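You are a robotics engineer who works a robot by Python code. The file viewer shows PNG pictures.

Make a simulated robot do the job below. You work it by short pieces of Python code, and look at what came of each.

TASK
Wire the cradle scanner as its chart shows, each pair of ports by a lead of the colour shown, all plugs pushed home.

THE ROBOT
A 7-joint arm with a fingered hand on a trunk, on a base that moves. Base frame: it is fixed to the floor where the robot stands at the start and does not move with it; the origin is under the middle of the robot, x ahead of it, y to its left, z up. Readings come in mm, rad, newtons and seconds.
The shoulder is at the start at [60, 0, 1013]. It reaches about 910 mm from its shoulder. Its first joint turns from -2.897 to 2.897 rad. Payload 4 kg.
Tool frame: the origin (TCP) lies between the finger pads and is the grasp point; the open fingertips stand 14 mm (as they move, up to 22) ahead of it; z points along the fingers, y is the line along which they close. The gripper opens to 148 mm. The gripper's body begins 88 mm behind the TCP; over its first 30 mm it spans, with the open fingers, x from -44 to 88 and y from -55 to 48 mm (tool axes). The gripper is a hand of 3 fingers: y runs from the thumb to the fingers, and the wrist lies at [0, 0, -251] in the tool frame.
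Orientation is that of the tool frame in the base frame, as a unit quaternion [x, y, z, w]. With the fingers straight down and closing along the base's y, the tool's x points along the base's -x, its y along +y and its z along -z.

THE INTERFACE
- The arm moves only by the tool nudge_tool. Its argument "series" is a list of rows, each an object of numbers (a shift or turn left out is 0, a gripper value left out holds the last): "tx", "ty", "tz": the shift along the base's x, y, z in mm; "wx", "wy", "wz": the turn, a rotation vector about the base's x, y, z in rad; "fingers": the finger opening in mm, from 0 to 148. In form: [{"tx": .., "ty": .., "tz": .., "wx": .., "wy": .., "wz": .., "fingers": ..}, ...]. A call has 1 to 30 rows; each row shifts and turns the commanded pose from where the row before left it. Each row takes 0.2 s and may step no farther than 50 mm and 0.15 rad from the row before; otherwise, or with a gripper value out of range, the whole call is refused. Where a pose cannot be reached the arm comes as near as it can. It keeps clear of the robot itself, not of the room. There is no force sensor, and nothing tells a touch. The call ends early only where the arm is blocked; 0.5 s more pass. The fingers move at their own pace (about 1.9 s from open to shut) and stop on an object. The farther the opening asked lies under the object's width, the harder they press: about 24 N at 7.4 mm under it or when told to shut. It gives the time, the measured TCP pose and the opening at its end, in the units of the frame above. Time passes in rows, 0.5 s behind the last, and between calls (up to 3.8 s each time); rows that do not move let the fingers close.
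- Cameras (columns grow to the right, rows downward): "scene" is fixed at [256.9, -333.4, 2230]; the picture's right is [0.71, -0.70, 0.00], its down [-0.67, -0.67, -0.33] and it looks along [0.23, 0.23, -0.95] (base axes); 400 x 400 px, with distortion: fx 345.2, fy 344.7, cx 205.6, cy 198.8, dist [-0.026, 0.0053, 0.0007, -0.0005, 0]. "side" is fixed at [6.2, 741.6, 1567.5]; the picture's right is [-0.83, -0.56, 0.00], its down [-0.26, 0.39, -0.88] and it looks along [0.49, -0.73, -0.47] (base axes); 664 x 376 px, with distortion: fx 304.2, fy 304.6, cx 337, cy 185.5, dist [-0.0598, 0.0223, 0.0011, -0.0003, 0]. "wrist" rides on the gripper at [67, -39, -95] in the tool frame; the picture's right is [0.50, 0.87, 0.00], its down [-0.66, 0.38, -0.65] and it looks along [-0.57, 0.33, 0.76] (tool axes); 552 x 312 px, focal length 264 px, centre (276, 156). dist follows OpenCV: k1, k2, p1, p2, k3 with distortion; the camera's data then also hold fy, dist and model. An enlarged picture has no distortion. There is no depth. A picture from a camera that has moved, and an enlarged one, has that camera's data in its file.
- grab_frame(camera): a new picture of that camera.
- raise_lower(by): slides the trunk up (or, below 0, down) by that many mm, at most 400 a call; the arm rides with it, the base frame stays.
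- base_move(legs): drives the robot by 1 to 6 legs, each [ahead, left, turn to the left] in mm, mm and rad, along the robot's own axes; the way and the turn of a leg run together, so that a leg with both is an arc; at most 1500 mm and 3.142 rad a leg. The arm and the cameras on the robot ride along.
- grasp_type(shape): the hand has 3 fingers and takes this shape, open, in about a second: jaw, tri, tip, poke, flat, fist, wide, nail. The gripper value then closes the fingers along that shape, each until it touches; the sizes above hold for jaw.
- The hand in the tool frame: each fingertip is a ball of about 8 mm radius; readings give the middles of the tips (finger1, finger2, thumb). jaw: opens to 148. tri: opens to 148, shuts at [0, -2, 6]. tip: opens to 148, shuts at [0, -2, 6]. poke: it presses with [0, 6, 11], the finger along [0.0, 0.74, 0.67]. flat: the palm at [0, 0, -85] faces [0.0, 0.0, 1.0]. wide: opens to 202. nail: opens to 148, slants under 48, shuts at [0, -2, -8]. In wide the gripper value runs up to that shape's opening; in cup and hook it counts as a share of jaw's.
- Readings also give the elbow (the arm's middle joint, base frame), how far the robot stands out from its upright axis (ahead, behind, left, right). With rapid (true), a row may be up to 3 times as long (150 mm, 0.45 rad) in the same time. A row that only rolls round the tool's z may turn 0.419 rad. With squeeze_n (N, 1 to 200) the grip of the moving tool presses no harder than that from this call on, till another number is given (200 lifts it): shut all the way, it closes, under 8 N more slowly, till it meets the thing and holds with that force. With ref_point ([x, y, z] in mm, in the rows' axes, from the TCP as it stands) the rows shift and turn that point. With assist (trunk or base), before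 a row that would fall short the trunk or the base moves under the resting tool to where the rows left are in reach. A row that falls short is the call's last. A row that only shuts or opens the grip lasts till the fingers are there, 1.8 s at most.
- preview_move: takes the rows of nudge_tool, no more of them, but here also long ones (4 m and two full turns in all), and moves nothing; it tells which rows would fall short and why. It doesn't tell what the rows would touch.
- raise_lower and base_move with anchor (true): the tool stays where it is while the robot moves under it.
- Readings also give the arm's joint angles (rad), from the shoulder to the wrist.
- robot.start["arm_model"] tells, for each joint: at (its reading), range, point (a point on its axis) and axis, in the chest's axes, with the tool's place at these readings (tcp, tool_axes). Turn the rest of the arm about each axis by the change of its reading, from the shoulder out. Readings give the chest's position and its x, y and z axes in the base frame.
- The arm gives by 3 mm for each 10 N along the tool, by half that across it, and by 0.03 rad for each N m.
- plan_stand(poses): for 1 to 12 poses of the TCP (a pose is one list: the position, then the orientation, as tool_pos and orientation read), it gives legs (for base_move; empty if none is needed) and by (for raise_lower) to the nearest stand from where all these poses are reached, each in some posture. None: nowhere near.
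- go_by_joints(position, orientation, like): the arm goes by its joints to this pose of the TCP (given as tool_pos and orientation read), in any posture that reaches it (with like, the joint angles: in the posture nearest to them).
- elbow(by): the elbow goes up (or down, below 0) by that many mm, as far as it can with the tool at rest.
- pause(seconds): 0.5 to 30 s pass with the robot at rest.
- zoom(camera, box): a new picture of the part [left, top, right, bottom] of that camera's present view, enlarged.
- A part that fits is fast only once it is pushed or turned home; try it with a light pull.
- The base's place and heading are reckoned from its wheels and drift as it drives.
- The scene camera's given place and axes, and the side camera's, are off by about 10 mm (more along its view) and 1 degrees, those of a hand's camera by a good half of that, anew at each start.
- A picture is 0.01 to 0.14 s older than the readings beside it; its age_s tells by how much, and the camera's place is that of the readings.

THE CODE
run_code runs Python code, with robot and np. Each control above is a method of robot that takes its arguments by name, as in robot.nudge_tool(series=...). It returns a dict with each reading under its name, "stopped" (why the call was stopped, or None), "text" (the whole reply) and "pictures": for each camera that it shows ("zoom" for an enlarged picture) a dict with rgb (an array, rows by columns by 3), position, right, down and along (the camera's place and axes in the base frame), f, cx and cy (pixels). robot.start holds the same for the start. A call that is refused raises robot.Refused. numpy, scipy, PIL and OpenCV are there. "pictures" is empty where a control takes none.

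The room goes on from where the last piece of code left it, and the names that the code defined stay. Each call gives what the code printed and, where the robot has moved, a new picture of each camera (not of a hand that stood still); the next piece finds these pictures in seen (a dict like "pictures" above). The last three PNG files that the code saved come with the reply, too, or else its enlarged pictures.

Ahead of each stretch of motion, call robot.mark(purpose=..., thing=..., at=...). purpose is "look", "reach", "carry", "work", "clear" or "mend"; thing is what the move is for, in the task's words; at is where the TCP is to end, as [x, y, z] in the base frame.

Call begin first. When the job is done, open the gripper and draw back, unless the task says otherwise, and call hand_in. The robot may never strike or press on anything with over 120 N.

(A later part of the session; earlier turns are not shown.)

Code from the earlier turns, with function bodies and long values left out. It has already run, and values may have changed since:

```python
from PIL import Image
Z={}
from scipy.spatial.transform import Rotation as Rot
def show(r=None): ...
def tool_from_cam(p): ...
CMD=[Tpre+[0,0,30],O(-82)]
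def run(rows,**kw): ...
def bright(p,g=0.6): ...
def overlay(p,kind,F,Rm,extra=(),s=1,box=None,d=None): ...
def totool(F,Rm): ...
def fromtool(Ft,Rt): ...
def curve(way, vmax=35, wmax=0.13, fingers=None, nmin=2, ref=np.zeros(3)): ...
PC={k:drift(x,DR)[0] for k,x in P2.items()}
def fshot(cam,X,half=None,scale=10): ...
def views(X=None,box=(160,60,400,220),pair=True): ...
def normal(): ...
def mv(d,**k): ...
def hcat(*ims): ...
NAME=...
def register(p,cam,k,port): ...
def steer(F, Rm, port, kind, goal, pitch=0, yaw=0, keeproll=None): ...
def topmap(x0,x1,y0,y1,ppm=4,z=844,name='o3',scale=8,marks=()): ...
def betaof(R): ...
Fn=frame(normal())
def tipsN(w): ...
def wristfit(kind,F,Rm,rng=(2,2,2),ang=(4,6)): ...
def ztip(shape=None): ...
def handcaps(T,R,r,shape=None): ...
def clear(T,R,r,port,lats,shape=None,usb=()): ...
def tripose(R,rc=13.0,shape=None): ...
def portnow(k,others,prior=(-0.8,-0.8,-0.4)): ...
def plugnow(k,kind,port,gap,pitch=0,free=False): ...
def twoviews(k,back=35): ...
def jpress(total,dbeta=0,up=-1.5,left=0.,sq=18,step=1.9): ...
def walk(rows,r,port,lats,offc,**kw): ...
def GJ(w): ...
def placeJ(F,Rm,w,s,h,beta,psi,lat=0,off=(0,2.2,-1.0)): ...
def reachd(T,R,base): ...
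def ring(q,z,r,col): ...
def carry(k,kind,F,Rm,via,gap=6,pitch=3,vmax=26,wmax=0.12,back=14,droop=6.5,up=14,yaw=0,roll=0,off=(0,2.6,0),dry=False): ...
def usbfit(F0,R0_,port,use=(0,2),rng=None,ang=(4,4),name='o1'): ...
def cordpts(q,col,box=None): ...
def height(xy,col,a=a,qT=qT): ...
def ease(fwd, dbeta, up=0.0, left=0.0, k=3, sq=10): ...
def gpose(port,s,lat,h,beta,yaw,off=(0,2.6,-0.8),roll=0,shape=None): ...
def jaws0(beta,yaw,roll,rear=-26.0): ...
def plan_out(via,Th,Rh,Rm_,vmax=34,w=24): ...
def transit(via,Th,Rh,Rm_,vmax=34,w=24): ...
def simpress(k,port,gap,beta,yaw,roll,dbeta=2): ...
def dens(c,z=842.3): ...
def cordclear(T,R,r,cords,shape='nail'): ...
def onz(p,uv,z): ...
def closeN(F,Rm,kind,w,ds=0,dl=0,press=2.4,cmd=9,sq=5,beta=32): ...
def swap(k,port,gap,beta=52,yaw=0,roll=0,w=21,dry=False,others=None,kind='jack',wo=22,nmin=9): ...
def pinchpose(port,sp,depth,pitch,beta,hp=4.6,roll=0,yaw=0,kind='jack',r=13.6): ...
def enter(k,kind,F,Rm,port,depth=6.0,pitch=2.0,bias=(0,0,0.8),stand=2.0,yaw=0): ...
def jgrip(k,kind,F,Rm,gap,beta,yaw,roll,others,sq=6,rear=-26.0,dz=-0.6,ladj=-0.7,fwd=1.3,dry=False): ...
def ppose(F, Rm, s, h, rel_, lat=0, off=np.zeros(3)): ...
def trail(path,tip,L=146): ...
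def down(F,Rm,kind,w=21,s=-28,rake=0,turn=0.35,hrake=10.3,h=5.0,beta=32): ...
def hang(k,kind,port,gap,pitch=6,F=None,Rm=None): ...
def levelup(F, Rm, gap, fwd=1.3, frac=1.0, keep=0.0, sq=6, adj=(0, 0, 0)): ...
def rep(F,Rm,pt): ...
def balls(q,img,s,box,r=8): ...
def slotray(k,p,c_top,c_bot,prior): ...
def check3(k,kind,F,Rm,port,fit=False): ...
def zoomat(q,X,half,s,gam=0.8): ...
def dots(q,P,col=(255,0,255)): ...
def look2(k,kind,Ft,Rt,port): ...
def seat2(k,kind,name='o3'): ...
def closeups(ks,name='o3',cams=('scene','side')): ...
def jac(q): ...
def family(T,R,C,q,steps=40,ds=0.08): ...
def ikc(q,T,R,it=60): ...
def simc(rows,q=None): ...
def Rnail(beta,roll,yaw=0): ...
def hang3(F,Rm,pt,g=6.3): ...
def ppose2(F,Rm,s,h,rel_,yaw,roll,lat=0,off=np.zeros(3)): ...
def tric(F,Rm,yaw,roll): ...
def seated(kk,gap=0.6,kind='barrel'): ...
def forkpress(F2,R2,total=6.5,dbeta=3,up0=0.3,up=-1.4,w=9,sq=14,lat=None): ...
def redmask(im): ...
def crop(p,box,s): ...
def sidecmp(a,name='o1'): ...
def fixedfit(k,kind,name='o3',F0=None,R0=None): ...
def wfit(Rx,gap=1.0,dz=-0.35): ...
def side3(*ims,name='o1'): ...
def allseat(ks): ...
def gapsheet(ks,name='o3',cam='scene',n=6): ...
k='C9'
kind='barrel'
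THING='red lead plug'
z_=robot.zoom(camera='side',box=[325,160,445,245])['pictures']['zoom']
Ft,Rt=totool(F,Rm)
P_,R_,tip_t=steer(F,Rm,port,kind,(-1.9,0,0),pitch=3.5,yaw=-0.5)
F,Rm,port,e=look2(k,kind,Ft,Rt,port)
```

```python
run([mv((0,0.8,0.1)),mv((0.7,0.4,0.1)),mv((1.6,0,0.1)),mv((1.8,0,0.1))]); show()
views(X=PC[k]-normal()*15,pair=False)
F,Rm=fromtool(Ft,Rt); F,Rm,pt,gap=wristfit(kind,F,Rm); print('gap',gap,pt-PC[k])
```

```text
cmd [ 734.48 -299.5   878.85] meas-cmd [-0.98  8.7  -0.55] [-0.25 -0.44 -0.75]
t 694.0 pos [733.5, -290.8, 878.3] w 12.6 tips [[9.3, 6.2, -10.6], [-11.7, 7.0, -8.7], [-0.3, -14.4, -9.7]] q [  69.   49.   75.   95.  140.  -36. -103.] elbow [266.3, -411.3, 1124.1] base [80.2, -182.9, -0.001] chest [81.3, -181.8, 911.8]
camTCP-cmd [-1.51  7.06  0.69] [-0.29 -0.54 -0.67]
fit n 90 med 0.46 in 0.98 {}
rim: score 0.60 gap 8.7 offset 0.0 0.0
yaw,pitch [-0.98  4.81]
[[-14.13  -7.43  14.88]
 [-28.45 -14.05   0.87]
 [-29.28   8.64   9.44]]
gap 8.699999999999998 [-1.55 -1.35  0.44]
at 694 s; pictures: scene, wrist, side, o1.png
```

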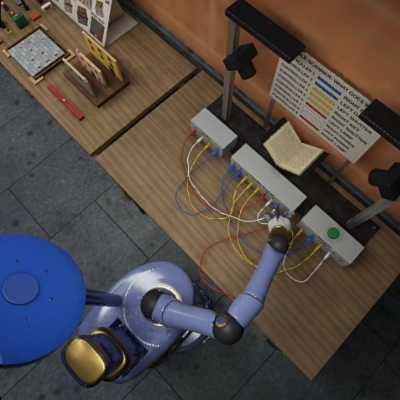

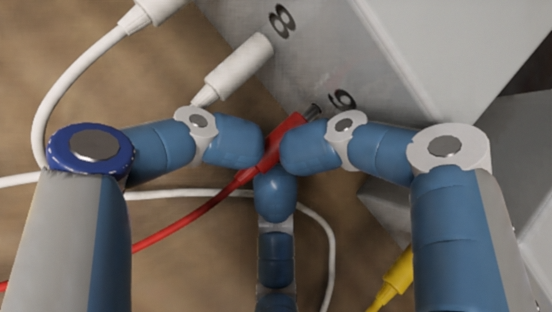

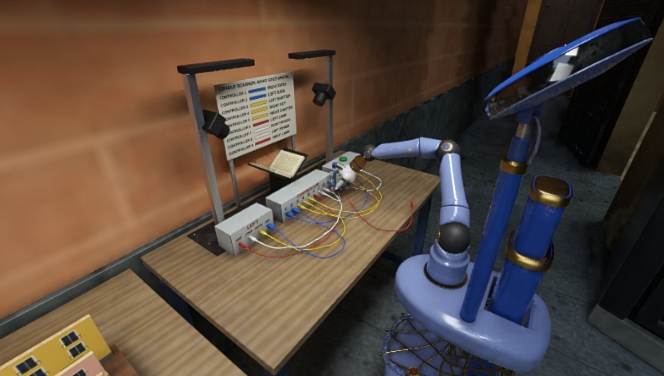

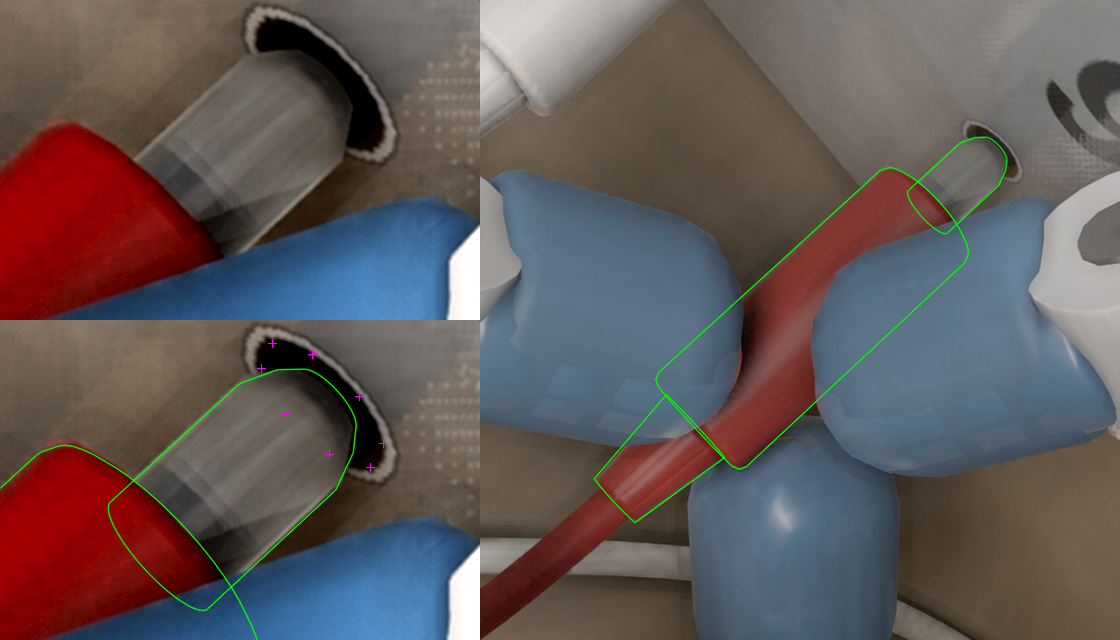

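```python
Ft2,Rt2=totool(F,Rm); F,Rm,port,e=look2(k,kind,Ft2,Rt2,port)
q_=register(fshot('side',PC[k]-normal()*5,half=(6,4),scale=36),'side',k,port)
Image.fromarray(hcat(bright(q_,0.8)['rgb'],overlay(bright(q_,0.8),kind,F,Rm,extra=[[port]]))).save('o3.png')
```

```text
camTCP-cmd [-1.51  7.06  0.69] [-0.29 -0.54 -0.67]
port q 0.72 0.11 [-1.4  -1.41 -0.07]
fit n 125 med 0.44 in 0.97 {}
TIP [0.18 0.04 0.22] yaw,pitch [-0.96  4.44] roll 18.3
at 694 s; pictures: o2.png, o3.png
```

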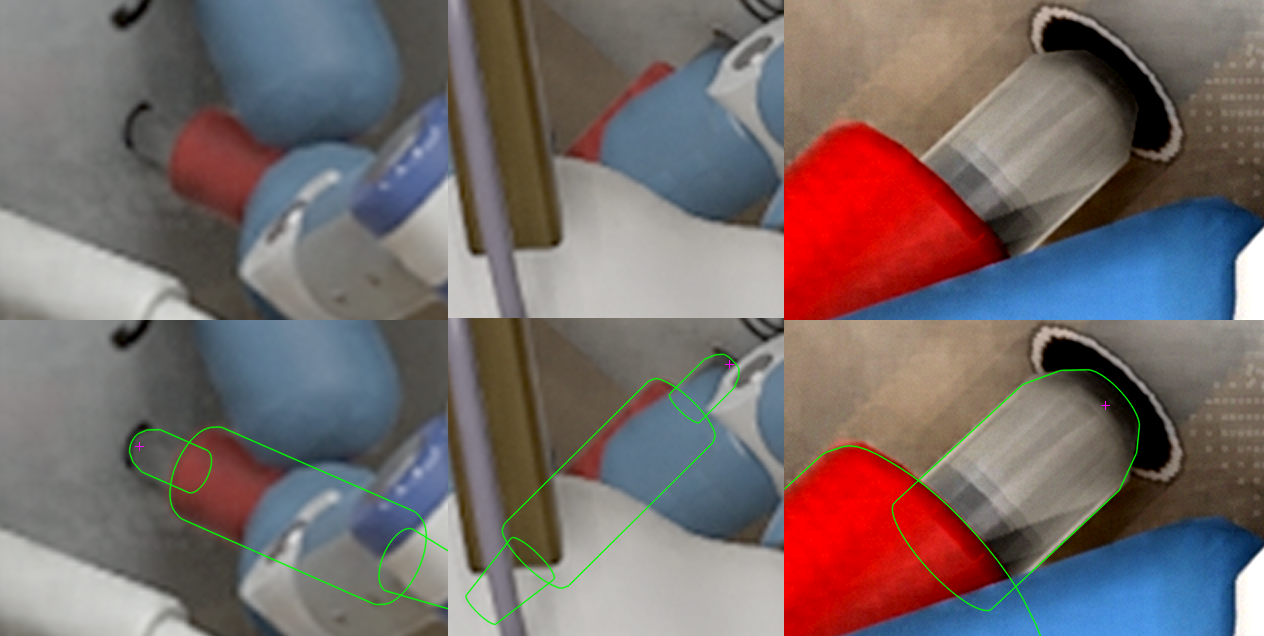

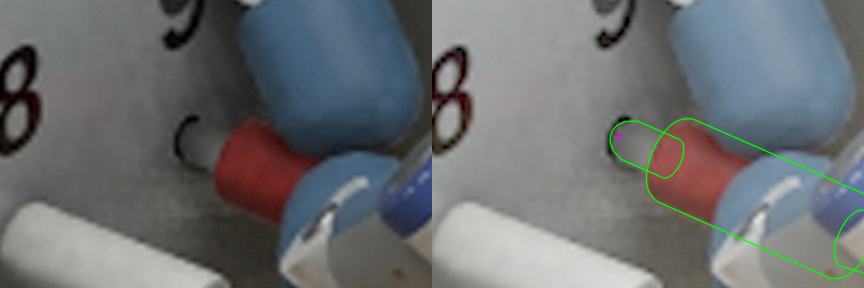

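```python
b=fshot('side',PC[k]+[-15,-10,30],half=(18,14),scale=16); c_=fshot('scene',PC[k]+[-15,-15,30],half=(14,14),scale=16)
Image.fromarray(hcat(bright(b,0.8)['rgb'],bright(c_,0.8)['rgb'])).save('o1.png')
T,R=tool_from_cam(Z['Wz']); print(clear(T,R,11.5,port,[36],shape='nail'))
P,Rr,I=handcaps(T,R,11.5,'nail'); Q=(P-port)@Fn
for j in range(5): i=np.where(I==j)[0]; ii=i[np.argmax(Q[i,0]+Rr[i])]; print(j,Q[ii].round(1),Rr[ii])
z_=robot.zoom(camera='wrist',box=[300,40,552,200])['pictures']['zoom']; Image.fromarray(z_['rgb']).save('o2.png')
```

```text
{36: (7.3, 4.9), 'table': 23.1, 'panel': -0.9}
0 [-18.5  -7.8  17.8] 8.3
1 [ -9.3 -12.8  31.6] 9.6
2 [ -7.9 -24.5  64.2] 9.3
3 [ -7.9 -24.5  64.2] 12.0
4 [ -7.9 -24.5  64.2] 10.0
at 694 s; pictures: o1.png, o2.png
```

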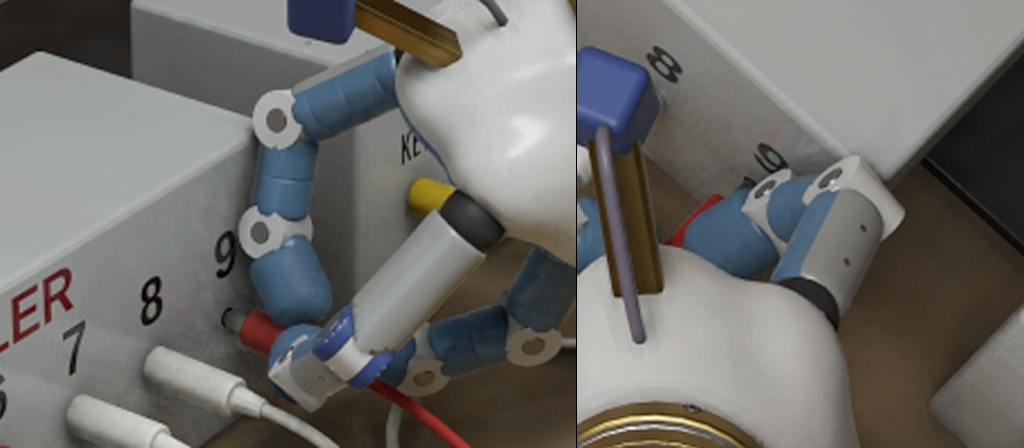

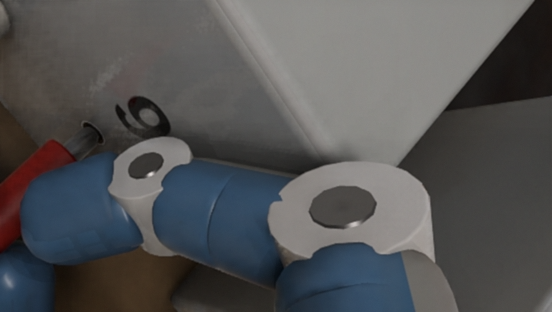

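```python
P_,R_,tip_t=steer(F,Rm,port,kind,(e[0]+0.2,e[1],e[2]-0.2),pitch=8.2,yaw=-1)
run(curve([(P_,R_)],vmax=3,wmax=0.025,ref=tip_t)); show()
views(X=PC[k]-normal()*15,pair=False)
F,Rm=fromtool(Ft2,Rt2); F,Rm,pt,gap=wristfit(kind,F,Rm); print('gap',gap,pt-PC[k]); check3(k,kind,F,Rm,pt)
```

```text
cmd [ 734.77 -299.48  876.88] meas-cmd [-0.27  7.88  0.62] [-0.11  0.06 -0.6 ]
t 695.2 pos [734.5, -291.6, 877.5] w 11.9 tips [[9.5, 4.8, -9.8], [-12.0, 6.1, -9.0], [-0.3, -14.4, -9.7]] q [  70.   49.   76.   98.  139.  -31. -103.] elbow [258.6, -414.3, 1124.7] base [80.3, -182.9, -0.001] chest [81.6, -181.7, 911.8]
camTCP-cmd [-0.6   7.66 -0.49] [-0.23  0.1  -0.41]
fit n 85 med 0.48 in 1.0 {}
rim: score 0.54 gap 7.5 offset 0.2 0.0
yaw,pitch [-1.94  8.43]
[[-13.62  -5.46  14.54]
 [-28.65 -13.26   1.2 ]
 [-29.1    8.75   9.74]]
gap 7.499999999999998 [-1.95 -1.28 -1.4 ]
TIP [ 1.48 -0.25  0.22] yaw,pitch [-1.94  8.43] roll 18.5
at 695 s; pictures: scene, wrist, side, o1.png, o2.png
```

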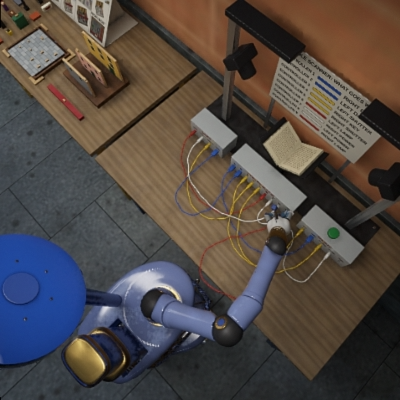

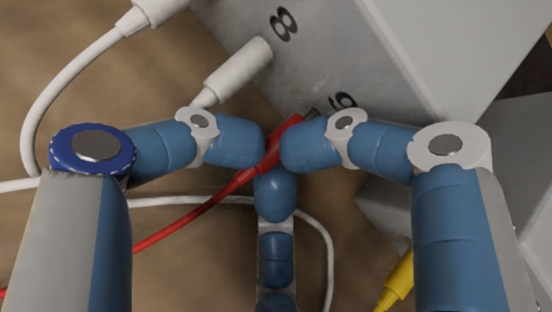

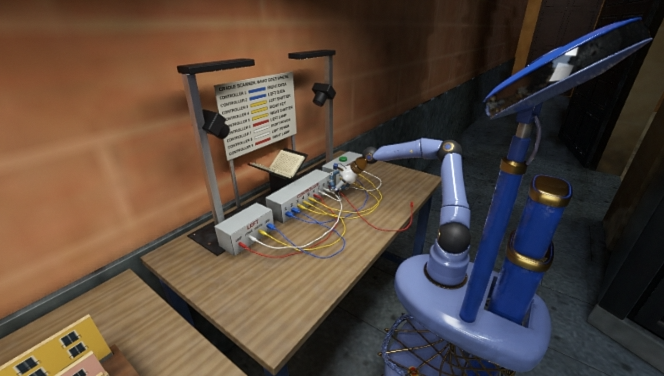

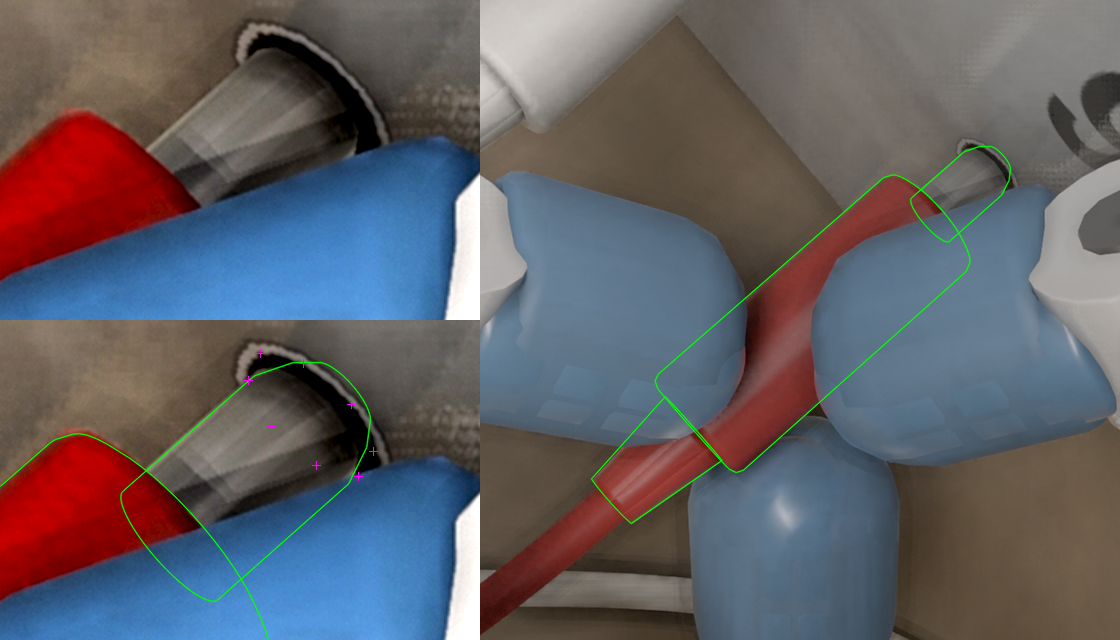

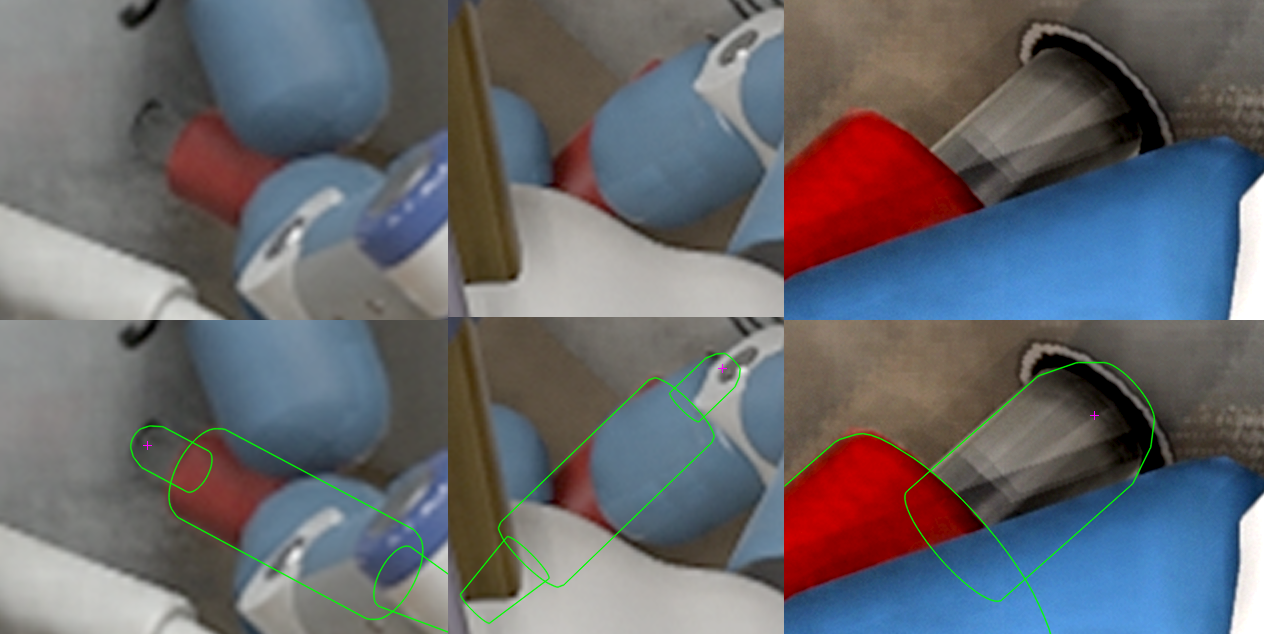

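```python
ease(3.8,4.5,up=0.6,left=-0.3,k=3,sq=7)
views(X=PC[k]-normal()*15,pair=False)
Ft2,Rt2=totool(F,Rm) if False else (Ft2,Rt2)
F0=F+normal()*2.5; F,Rm,pt,gap=wristfit(kind,F0,Rm); print('gap',gap,pt-PC[k]); check3(k,kind,F,Rm,pt)
```

```text
cmd [ 738.37 -300.16  878.33] meas-cmd [-0.87  7.86 -0.93] [-0.15  0.03 -0.02]
t 696.2 pos [737.5, -292.3, 877.4] w 11.2 tips [[6.9, 3.8, -11.6], [-12.0, 6.1, -9.0], [-0.5, -12.3, -8.9]] q [  72.   48.   74.  101.  137.  -23. -101.] elbow [255.0, -416.7, 1131.0] base [80.2, -182.9, -0.001] chest [81.4, -181.8, 911.8]
camTCP-cmd [-0.15  9.02 -0.33] [-0.13  0.06  0.  ]
fit n 82 med 0.44 in 1.0 {}
rim: score 0.51 gap 5.9 offset 0.0 0.4
yaw,pitch [-0.62 10.11]
[[-16.02  -5.64  15.11]
 [-27.46 -12.51   1.28]
 [-26.22   7.75   8.95]]
gap 5.899999999999999 [-1.12 -0.39  0.23]
TIP [ 3.05 -0.03  0.15] yaw,pitch [-0.62 10.11] roll 18.5
at 696 s; pictures: scene, wrist, side, o1.png, o2.png
```

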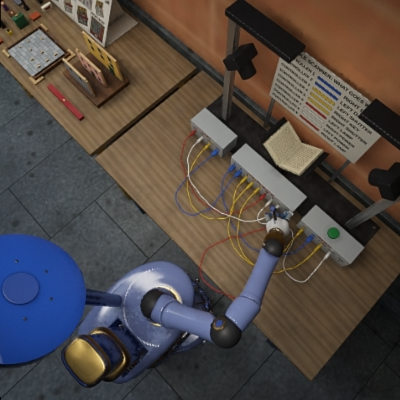

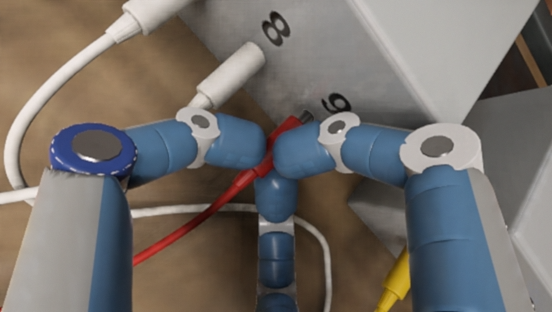

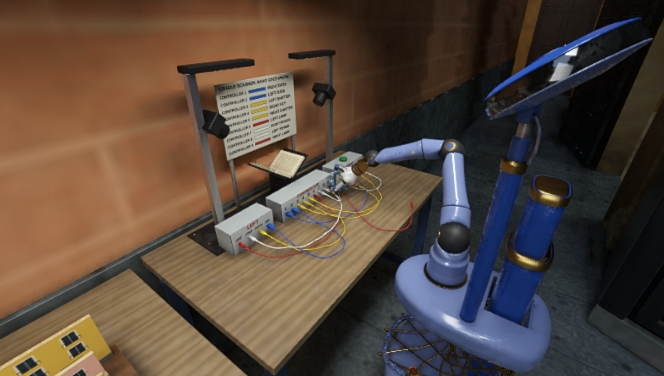

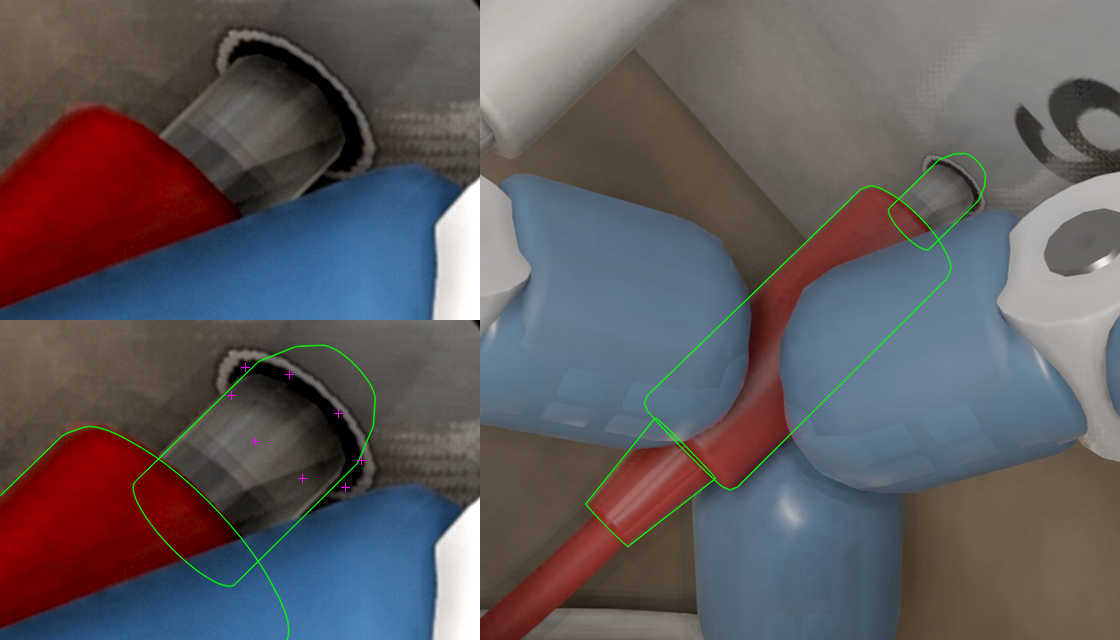

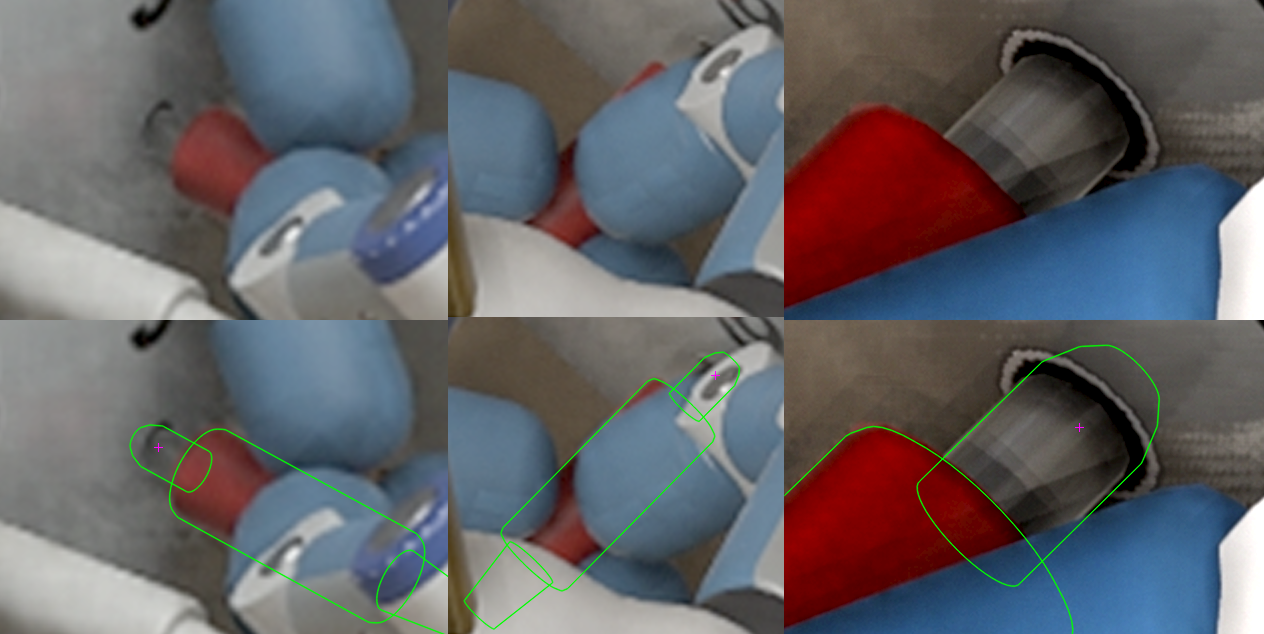

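```python
run([mv((0.3,-0.2,1.2)),mv((0.8,-0.2,1.1)),mv((1.1,-0.1,0.5))],squeeze_n=7); show()
views(X=PC[k]-normal()*15,pair=False)
R0_=Fn@Rot.from_euler('y',-5.5,degrees=True).as_matrix(); F,Rm,pt,gap=wristfit(kind,pt-R0_[:,0]*5,R0_); print('gap',gap,pt-PC[k]); check3(k,kind,F,Rm,pt)
```

```text
cmd [ 740.57 -300.69  881.13] meas-cmd [-0.67  9.29 -1.43] [-0.15  0.03 -0.02]
t 697.0 pos [739.9, -291.4, 879.7] w 10.4 tips [[5.4, 3.8, -12.2], [-12.0, 6.1, -9.0], [-0.5, -12.3, -8.9]] q [  71.   48.   75.  101.  137.  -24. -101.] elbow [253.7, -415.6, 1129.5] base [80.2, -182.9, -0.001] chest [81.4, -181.7, 911.8]
camTCP-cmd [-0.19  9.5  -0.19] [-0.1   0.13 -0.03]
fit n 85 med 0.5 in 0.96 {}
rim: score 0.51 gap 5.6 offset 0.0 0.0
yaw,pitch [-0.14  7.17]
[[-16.08  -6.1   15.28]
 [-25.45 -12.31   1.42]
 [-24.43   7.95   9.13]]
gap 5.599999999999999 [-1.15 -0.32  0.63]
TIP [ 3.37 -0.01  0.43] yaw,pitch [-0.14  7.17] roll 0.1
at 697 s; pictures: scene, wrist, side, o1.png, o2.png
```

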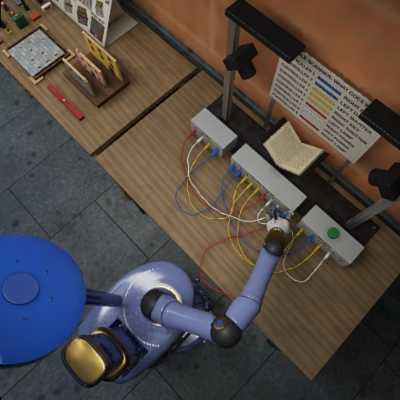

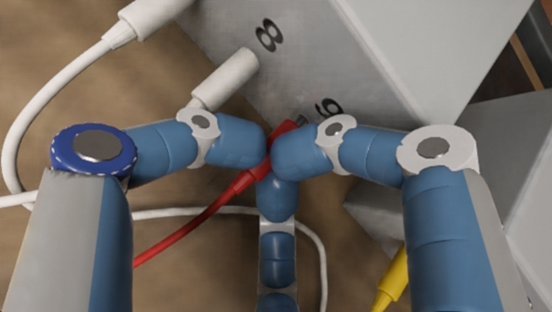

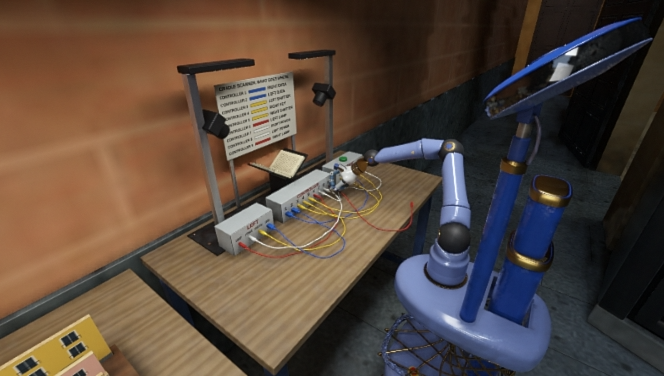

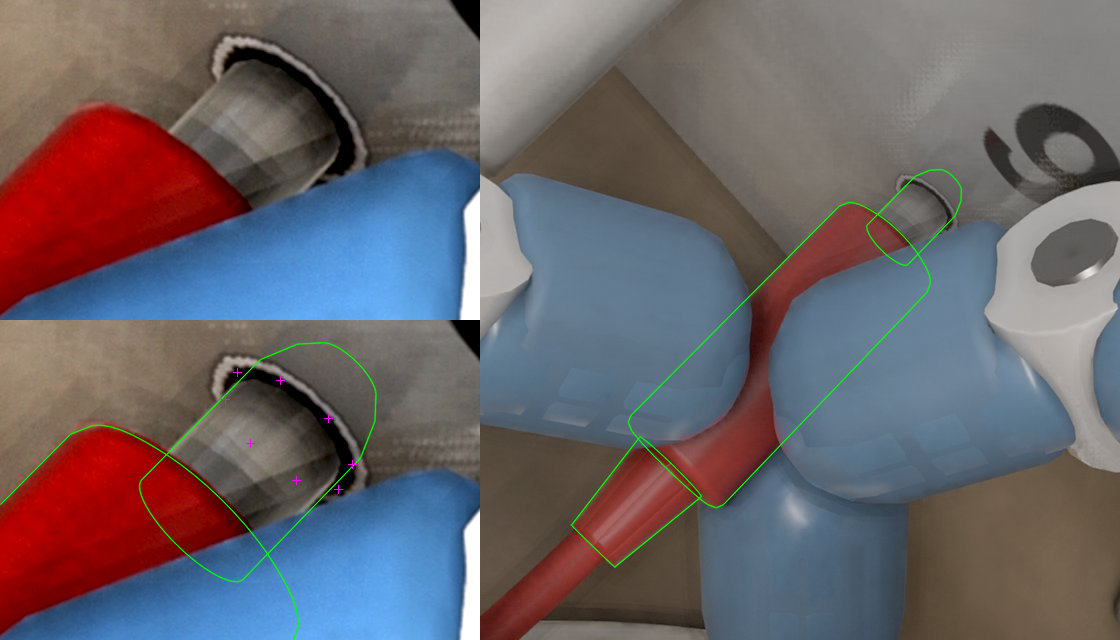

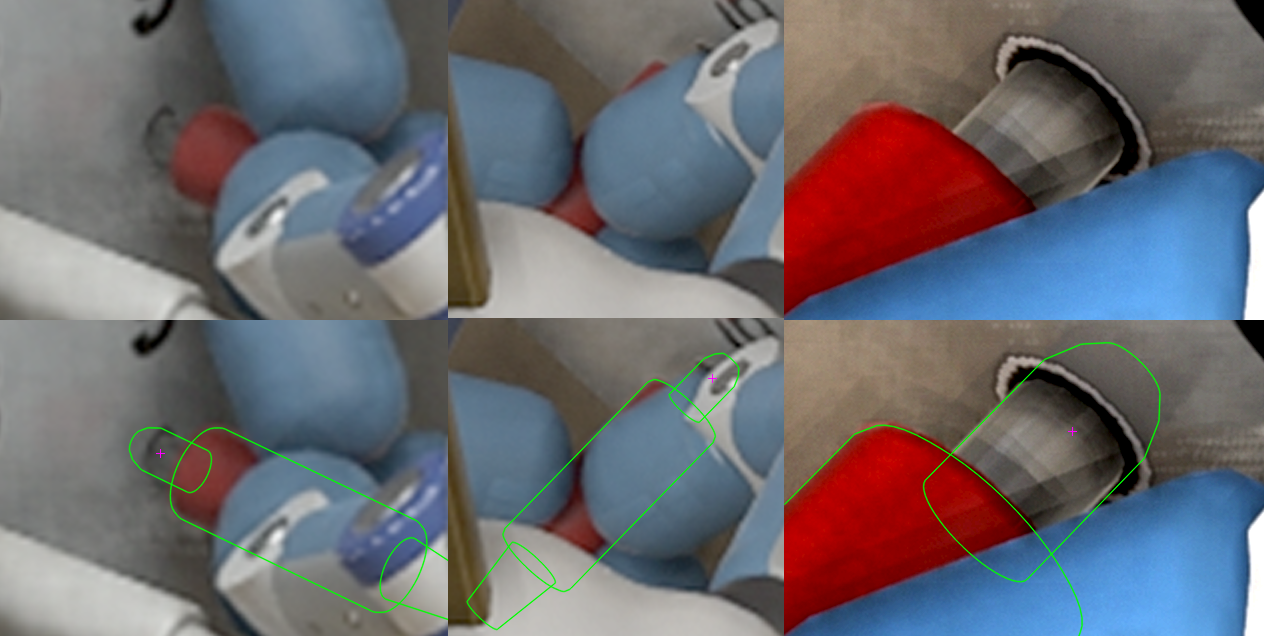

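```python
ease(1.9,3.5,up=0.7,left=-0.2,k=2,sq=10)
views(X=PC[k]-normal()*15,pair=False)
R0_=Fn@Rot.from_euler('y',-6,degrees=True).as_matrix(); F,Rm,pt,gap=wristfit(kind,pt-R0_[:,0]*5,R0_); print('gap',gap,pt-PC[k]); check3(k,kind,F,Rm,pt)
```

```text
cmd [ 742.26 -301.15  882.47] meas-cmd [-1.06  9.95 -1.57] [ 0.03  0.24 -0.21]
t 697.7 pos [741.2, -291.2, 880.9] w 10.5 tips [[7.0, 3.5, -11.2], [-12.0, 6.1, -9.0], [-0.5, -12.3, -8.9]] q [ 72.  47.  73. 103. 136. -18. -99.] elbow [247.9, -412.7, 1136.7] base [80.2, -182.9, -0.001] chest [81.4, -181.8, 911.8]
camTCP-cmd [-2.13  9.86 -1.1 ] [ 0.01  0.23 -0.17]
fit n 85 med 0.44 in 0.93 {}
rim: score 0.44 gap 4.9 offset 0.2 0.0
yaw,pitch [0.81 6.23]
[[-14.46  -4.72  16.91]
 [-24.67 -11.52   2.01]
 [-23.39   8.71   9.76]]
gap 4.899999999999999 [-3.07 -0.22 -0.87]
TIP [ 4.08 -0.14  0.45] yaw,pitch [0.81 6.23] roll 0.2
at 698 s; pictures: scene, wrist, side, o1.png, o2.png
```

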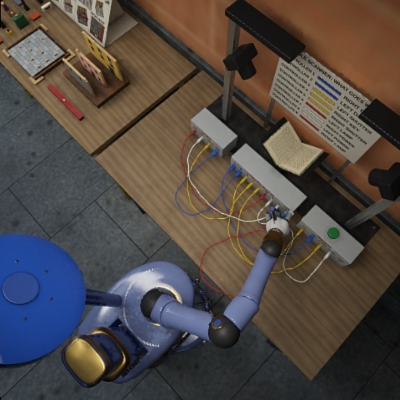

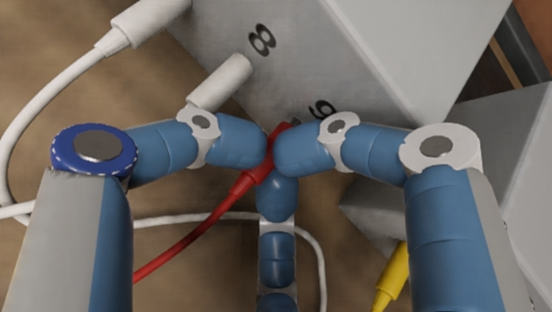

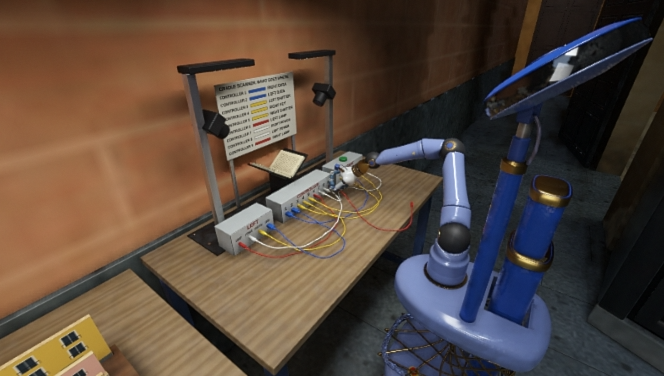

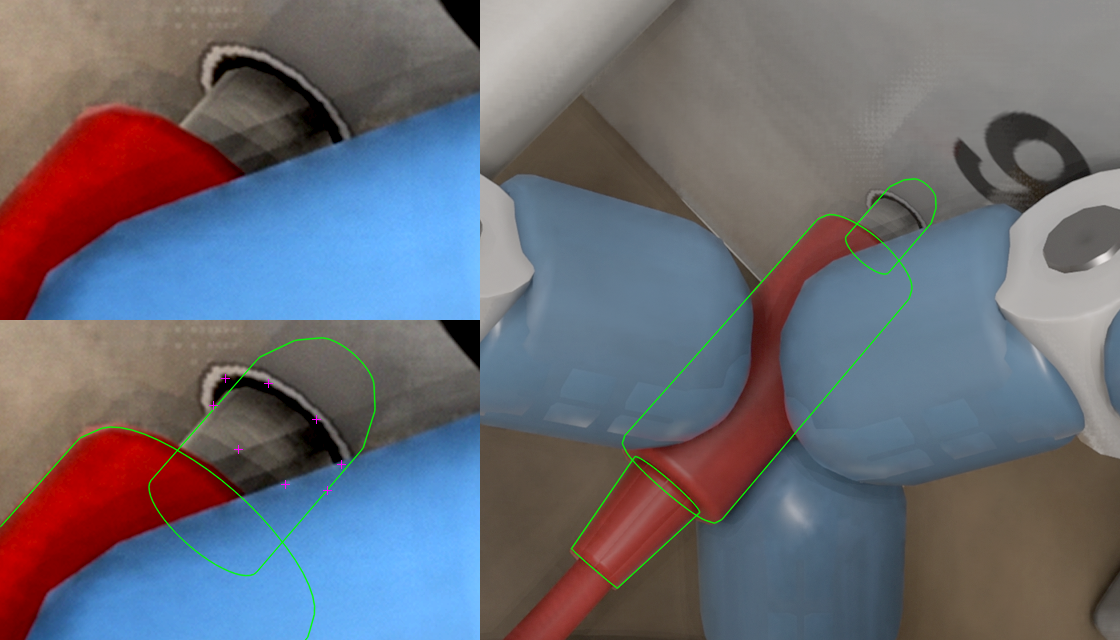

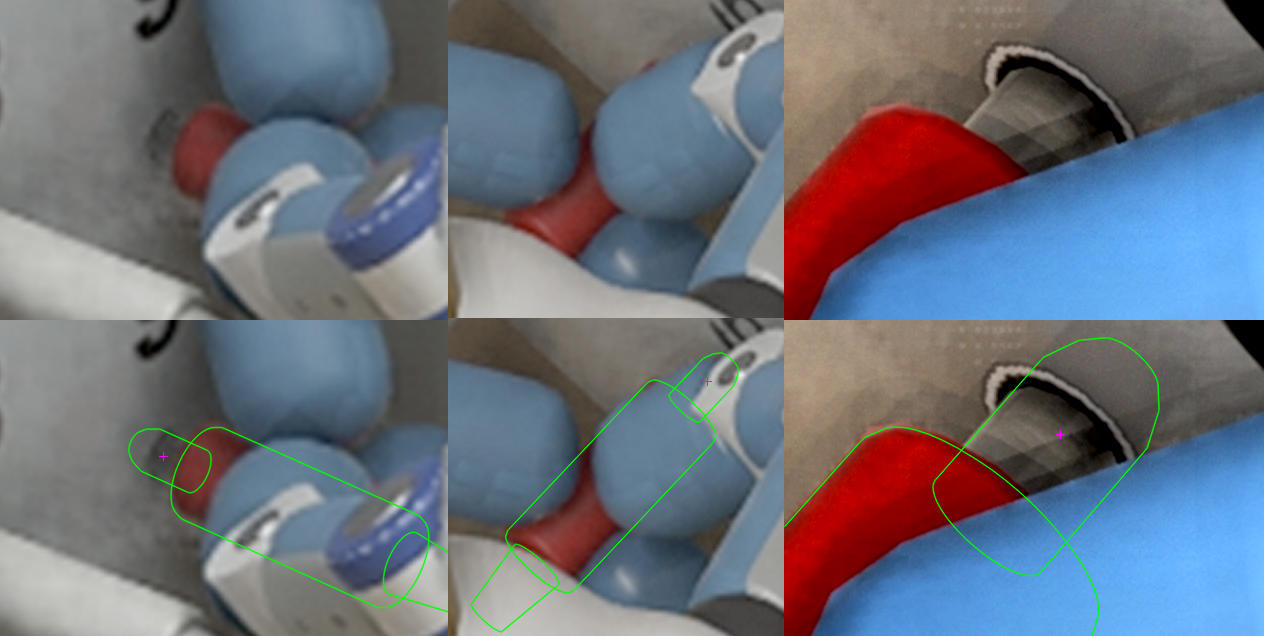

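```python
offc=np.array([-0.6,9.0,-0.8]); shift=np.array([-1.9,-0.6,-0.3]); yaw,roll=-5,-24
pc=PC[k]+shift-(offc-np.array([0,2.6,-0.8]))
r1,r2=swap(k,pc,gap,beta=52,yaw=yaw,roll=roll,w=20,others=[],kind=kind,wo=17.5,nmin=10,dry=True)
print(simc(r1+r2).round(0)[::2])
walk(r1,17,PC[k]+shift,[36,-100],offc,shape='nail')
T2,R2=gpose(pc,-74,0,50,48,yaw,roll=roll*0.6,shape='jaw')
print('open',clear(T2+offc,R2,82,PC[k]+shift,[108,72,36,0,-100,-145],shape='jaw'))
```

```text
6 11 [[89.0, 43.0, 89.0, 111.0, 138.0, -23.0, -105.0], [83.0, 51.0, 82.0, 110.0, 137.0, -14.0, -104.0]] max step 3.3
[[  75.   48.   75.  103.  136.  -19. -100.    0.  243. -418. 1132.]
 [  81.   45.   81.  107.  137.  -21. -102.    0.  216. -417. 1144.]
 [  87.   43.   87.  110.  138.  -23. -104.    0.  190. -412. 1155.]
 [  88.   43.   88.  111.  138.  -23. -105.    0.  185. -413. 1156.]
 [  87.   46.   87.  111.  138.  -21. -105.    0.  189. -421. 1146.]
 [  86.   48.   86.  111.  138.  -18. -104.    0.  193. -430. 1136.]
 [  86.   50.   84.  111.  138.  -16. -104.    0.  198. -439. 1125.]
 [  84.   51.   83.  110.  137.  -15. -104.    0.  204. -442. 1120.]
 [  83.   51.   82.  110.  137.  -14. -104.    0.  210. -442. 1118.]]
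{36: (7.3, 5.1), -100: (42.5, 30.0), 'table': 21.5, 'panel': -0.0}
{36: (20.7, 15.6), -100: (49.9, 30.0), 'table': 31.6, 'panel': 12.6}
{36: (33.9, 26.3), -100: (58.6, 34.9), 'table': 42.7, 'panel': 27.1}
{36: (48.2, 37.9), -100: (67.5, 43.9), 'table': 54.5, 'panel': 42.3}
{36: (62.4, 50.1), -100: (79.0, 56.0), 'table': 67.1, 'panel': 57.2}
{36: (69.7, 56.5), -100: (85.6, 63.1), 'table': 73.7, 'panel': 64.6}
open {108: (74.0, 49.7), 72: (67.0, 39.0), 36: (75.4, 51.6), 0: (72.5, 54.0), -100: (55.0, 16.8), -145: (84.7, 56.9), 'table': 35.6, 'panel': 54.5}
at 698 s; pictures: scene, wrist, side
```

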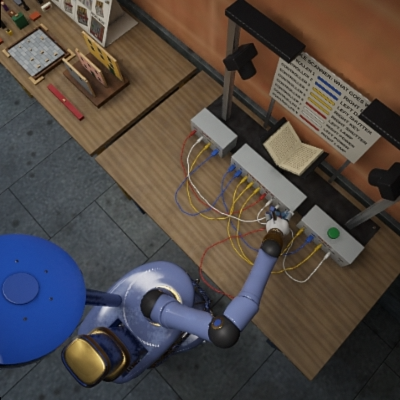

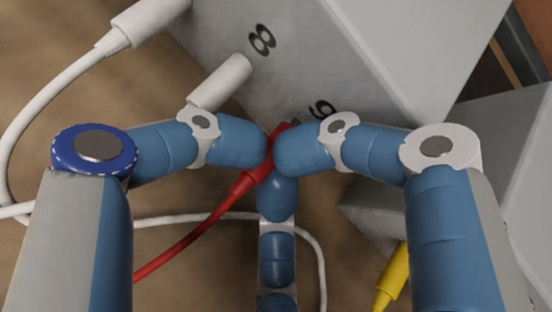

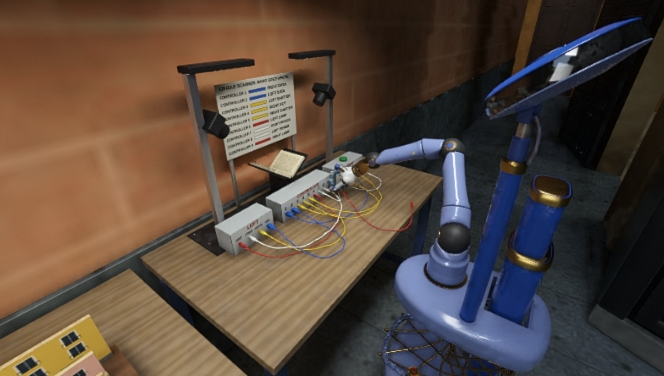

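```python
F,Rm,pt=swap(k,pc,gap,beta=52,yaw=yaw,roll=roll,w=20,others=[],kind=kind,wo=17.5,nmin=10)
F,Rm,pt,gap=hang3(F,Rm,pt); print(gap)
```

```text
6 11 [[89.0, 43.0, 89.0, 111.0, 138.0, -23.0, -105.0], [83.0, 51.0, 82.0, 110.0, 137.0, -14.0, -104.0]] max step 3.3
cmd [ 683.41 -300.16  936.65] meas-cmd [ 1.19  8.66 -1.05] [-0.15 -0.08 -0.56]
cmd [ 714.84 -301.38  902.58] meas-cmd [-1.84  9.68 -1.28] [ 0.18  0.   -0.23]
t 703.8 pos [713.0, -291.7, 901.3] w 23.2 tips [[12.9, 7.5, 4.3], [-13.2, 8.3, 5.0], [0.2, -18.7, 4.6]] q [  83.   50.   81.  111.  137.  -13. -103.] elbow [211.2, -437.8, 1126.4] base [80.3, -182.9, -0.001] chest [82.5, -181.9, 910.1]
camTCP-cmd [-2.34 10.14 -0.3 ] [ 0.07  0.04 -0.27]
shift [-1.8 -0.7 -0.3]
fit n 103 med 0.1 in 0.93 {}
face [-6.12  0.33 -1.51] yaw,pitch [-0.97  5.12]
[[-25.25  -4.62  35.02]
 [-39.01 -11.    13.75]
 [-42.44  16.7   25.14]]
camTCP-cmd [-2.34 10.14 -0.3 ] [ 0.07  0.04 -0.27]
fit n 103 med 0.07 in 0.94 {}
rim: score 0.28 gap 5.4 offset 0.2 0.0
fit n 168 med 0.45 in 0.98 {}
face [-5.52 -0.1  -0.42] yaw,pitch [-1.08  4.01] port [-2.48 -0.25 -1.52]
[[-25.82  -4.68  34.63]
 [-39.15 -11.08  13.1 ]
 [-42.85  16.61  24.42]]
5.399999999999999
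at 704 s; pictures: scene, wrist, side, o1.png, o2.png
```

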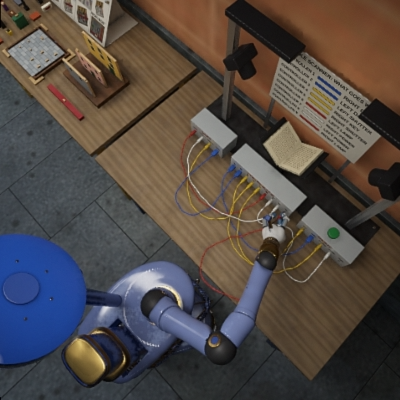

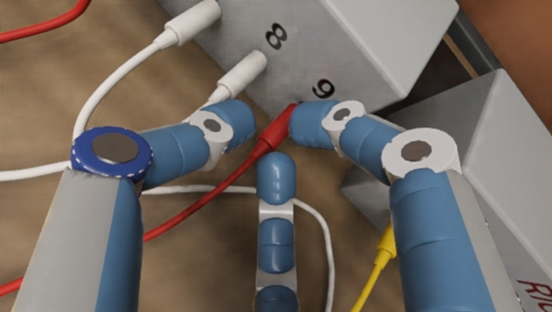

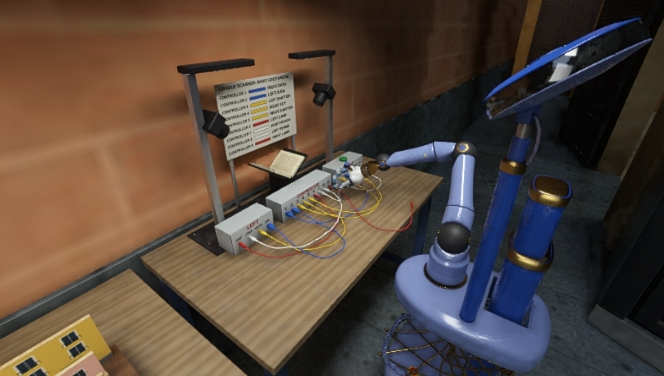

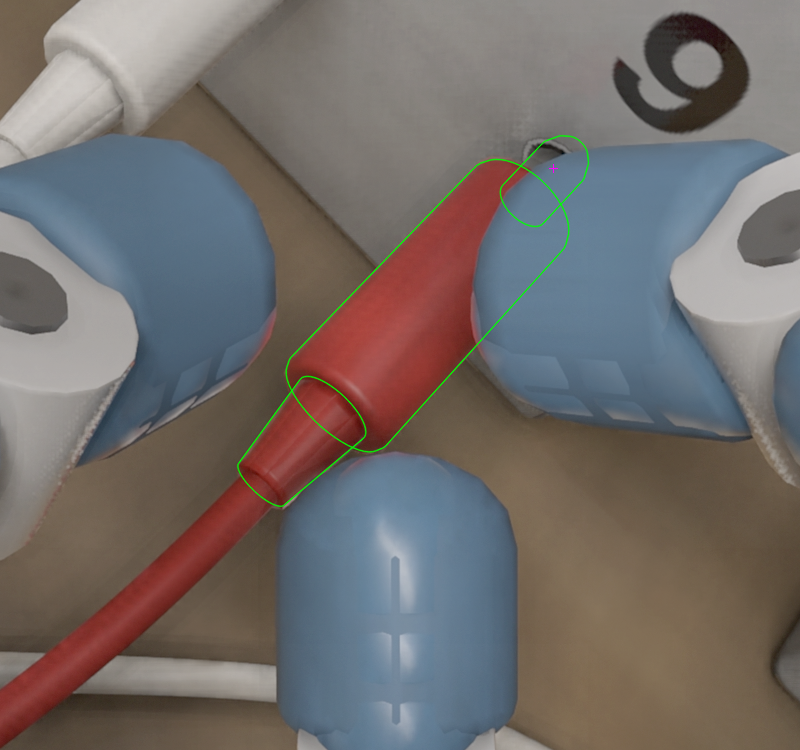

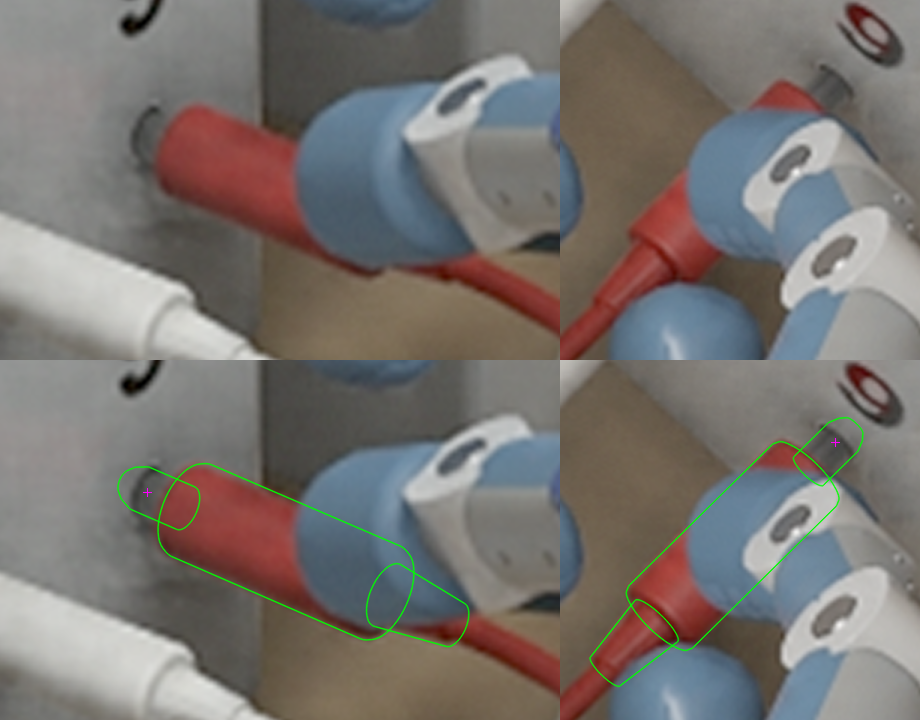

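```python
off=tool_from_cam(Z['Wz'])[0]-CMD[0]; off=off+np.array([1.2,0,0])
Fc=F+np.array([-0.3,0.2,0.9])
s0=jaws0(47,yaw,roll,-27.5); Tm,_=ppose2(Fc,Rm,s0-6,10,47,yaw,roll,off=off); Tg,Rg=ppose2(Fc,Rm,s0,-0.3,47,yaw,roll,off=off); print(Tm-CMD[0],Tg-CMD[0],betaof(Rg))
rows=curve([(Tm,Rg),(Tg,Rg)],vmax=5); walk(rows,18,pt+[0,0,1.2],[36],off,shape='jaw')
robot.mark(purpose='reach',thing=THING+' in '+NAME[k],at=Tg.tolist())
run(rows); show()
F,Rm,pt2,g2=hang3(F,Rm,pt); x=tric(F,Rm,yaw,roll); print('want',s0)
```

```text
[  6.32  -4.57 -10.43] [ 13.11  -0.61 -19.39] 47.565957673832074
{36: (16.2, 15.3), 'table': 33.3, 'panel': 19.9}
{36: (15.2, 14.0), 'table': 29.4, 'panel': 17.4}
{36: (12.9, 12.2), 'table': 25.7, 'panel': 14.8}
{36: (10.1, 9.3), 'table': 21.8, 'panel': 12.1}
{36: (6.5, 5.4), 'table': 18.1, 'panel': 9.3}
{36: (4.3, 3.1), 'table': 16.3, 'panel': 7.8}
cmd [ 727.95 -301.99  883.19] meas-cmd [-1.25  8.19  0.81] [ 0.   -0.   -0.14]
t 705.4 pos [726.7, -293.8, 884.0] w 19.4 tips [[14.7, 9.2, 6.2], [-15.1, 8.9, 6.4], [0.0, -18.0, 6.3]] q [  79.   52.   78.  108.  135.  -13. -103.] elbow [228.3, -441.2, 1110.7] base [80.3, -182.9, -0.001] chest [82.6, -181.9, 910.1]
camTCP-cmd [-1.36  8.06 -0.41] [-0.12  0.17 -0.18]
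fit n 126 med 0.35 in 0.94 {}
rim: score 0.08 gap 5.7 offset 0.2 -0.4
fit n 177 med 0.42 in 0.94 {}
face [-5.57 -0.12 -0.56] yaw,pitch [-1.21  5.79] port [-2.   -1.08 -2.45]
[[ -9.72  -6.21  15.76]
 [-26.74 -13.2   -7.68]
 [-29.32  14.96   4.65]]
tripod centre in plug axes [-24.46  -0.91   2.15]
want -23.480262612135213
at 705 s; pictures: scene, wrist, side, o1.png, o2.png
```

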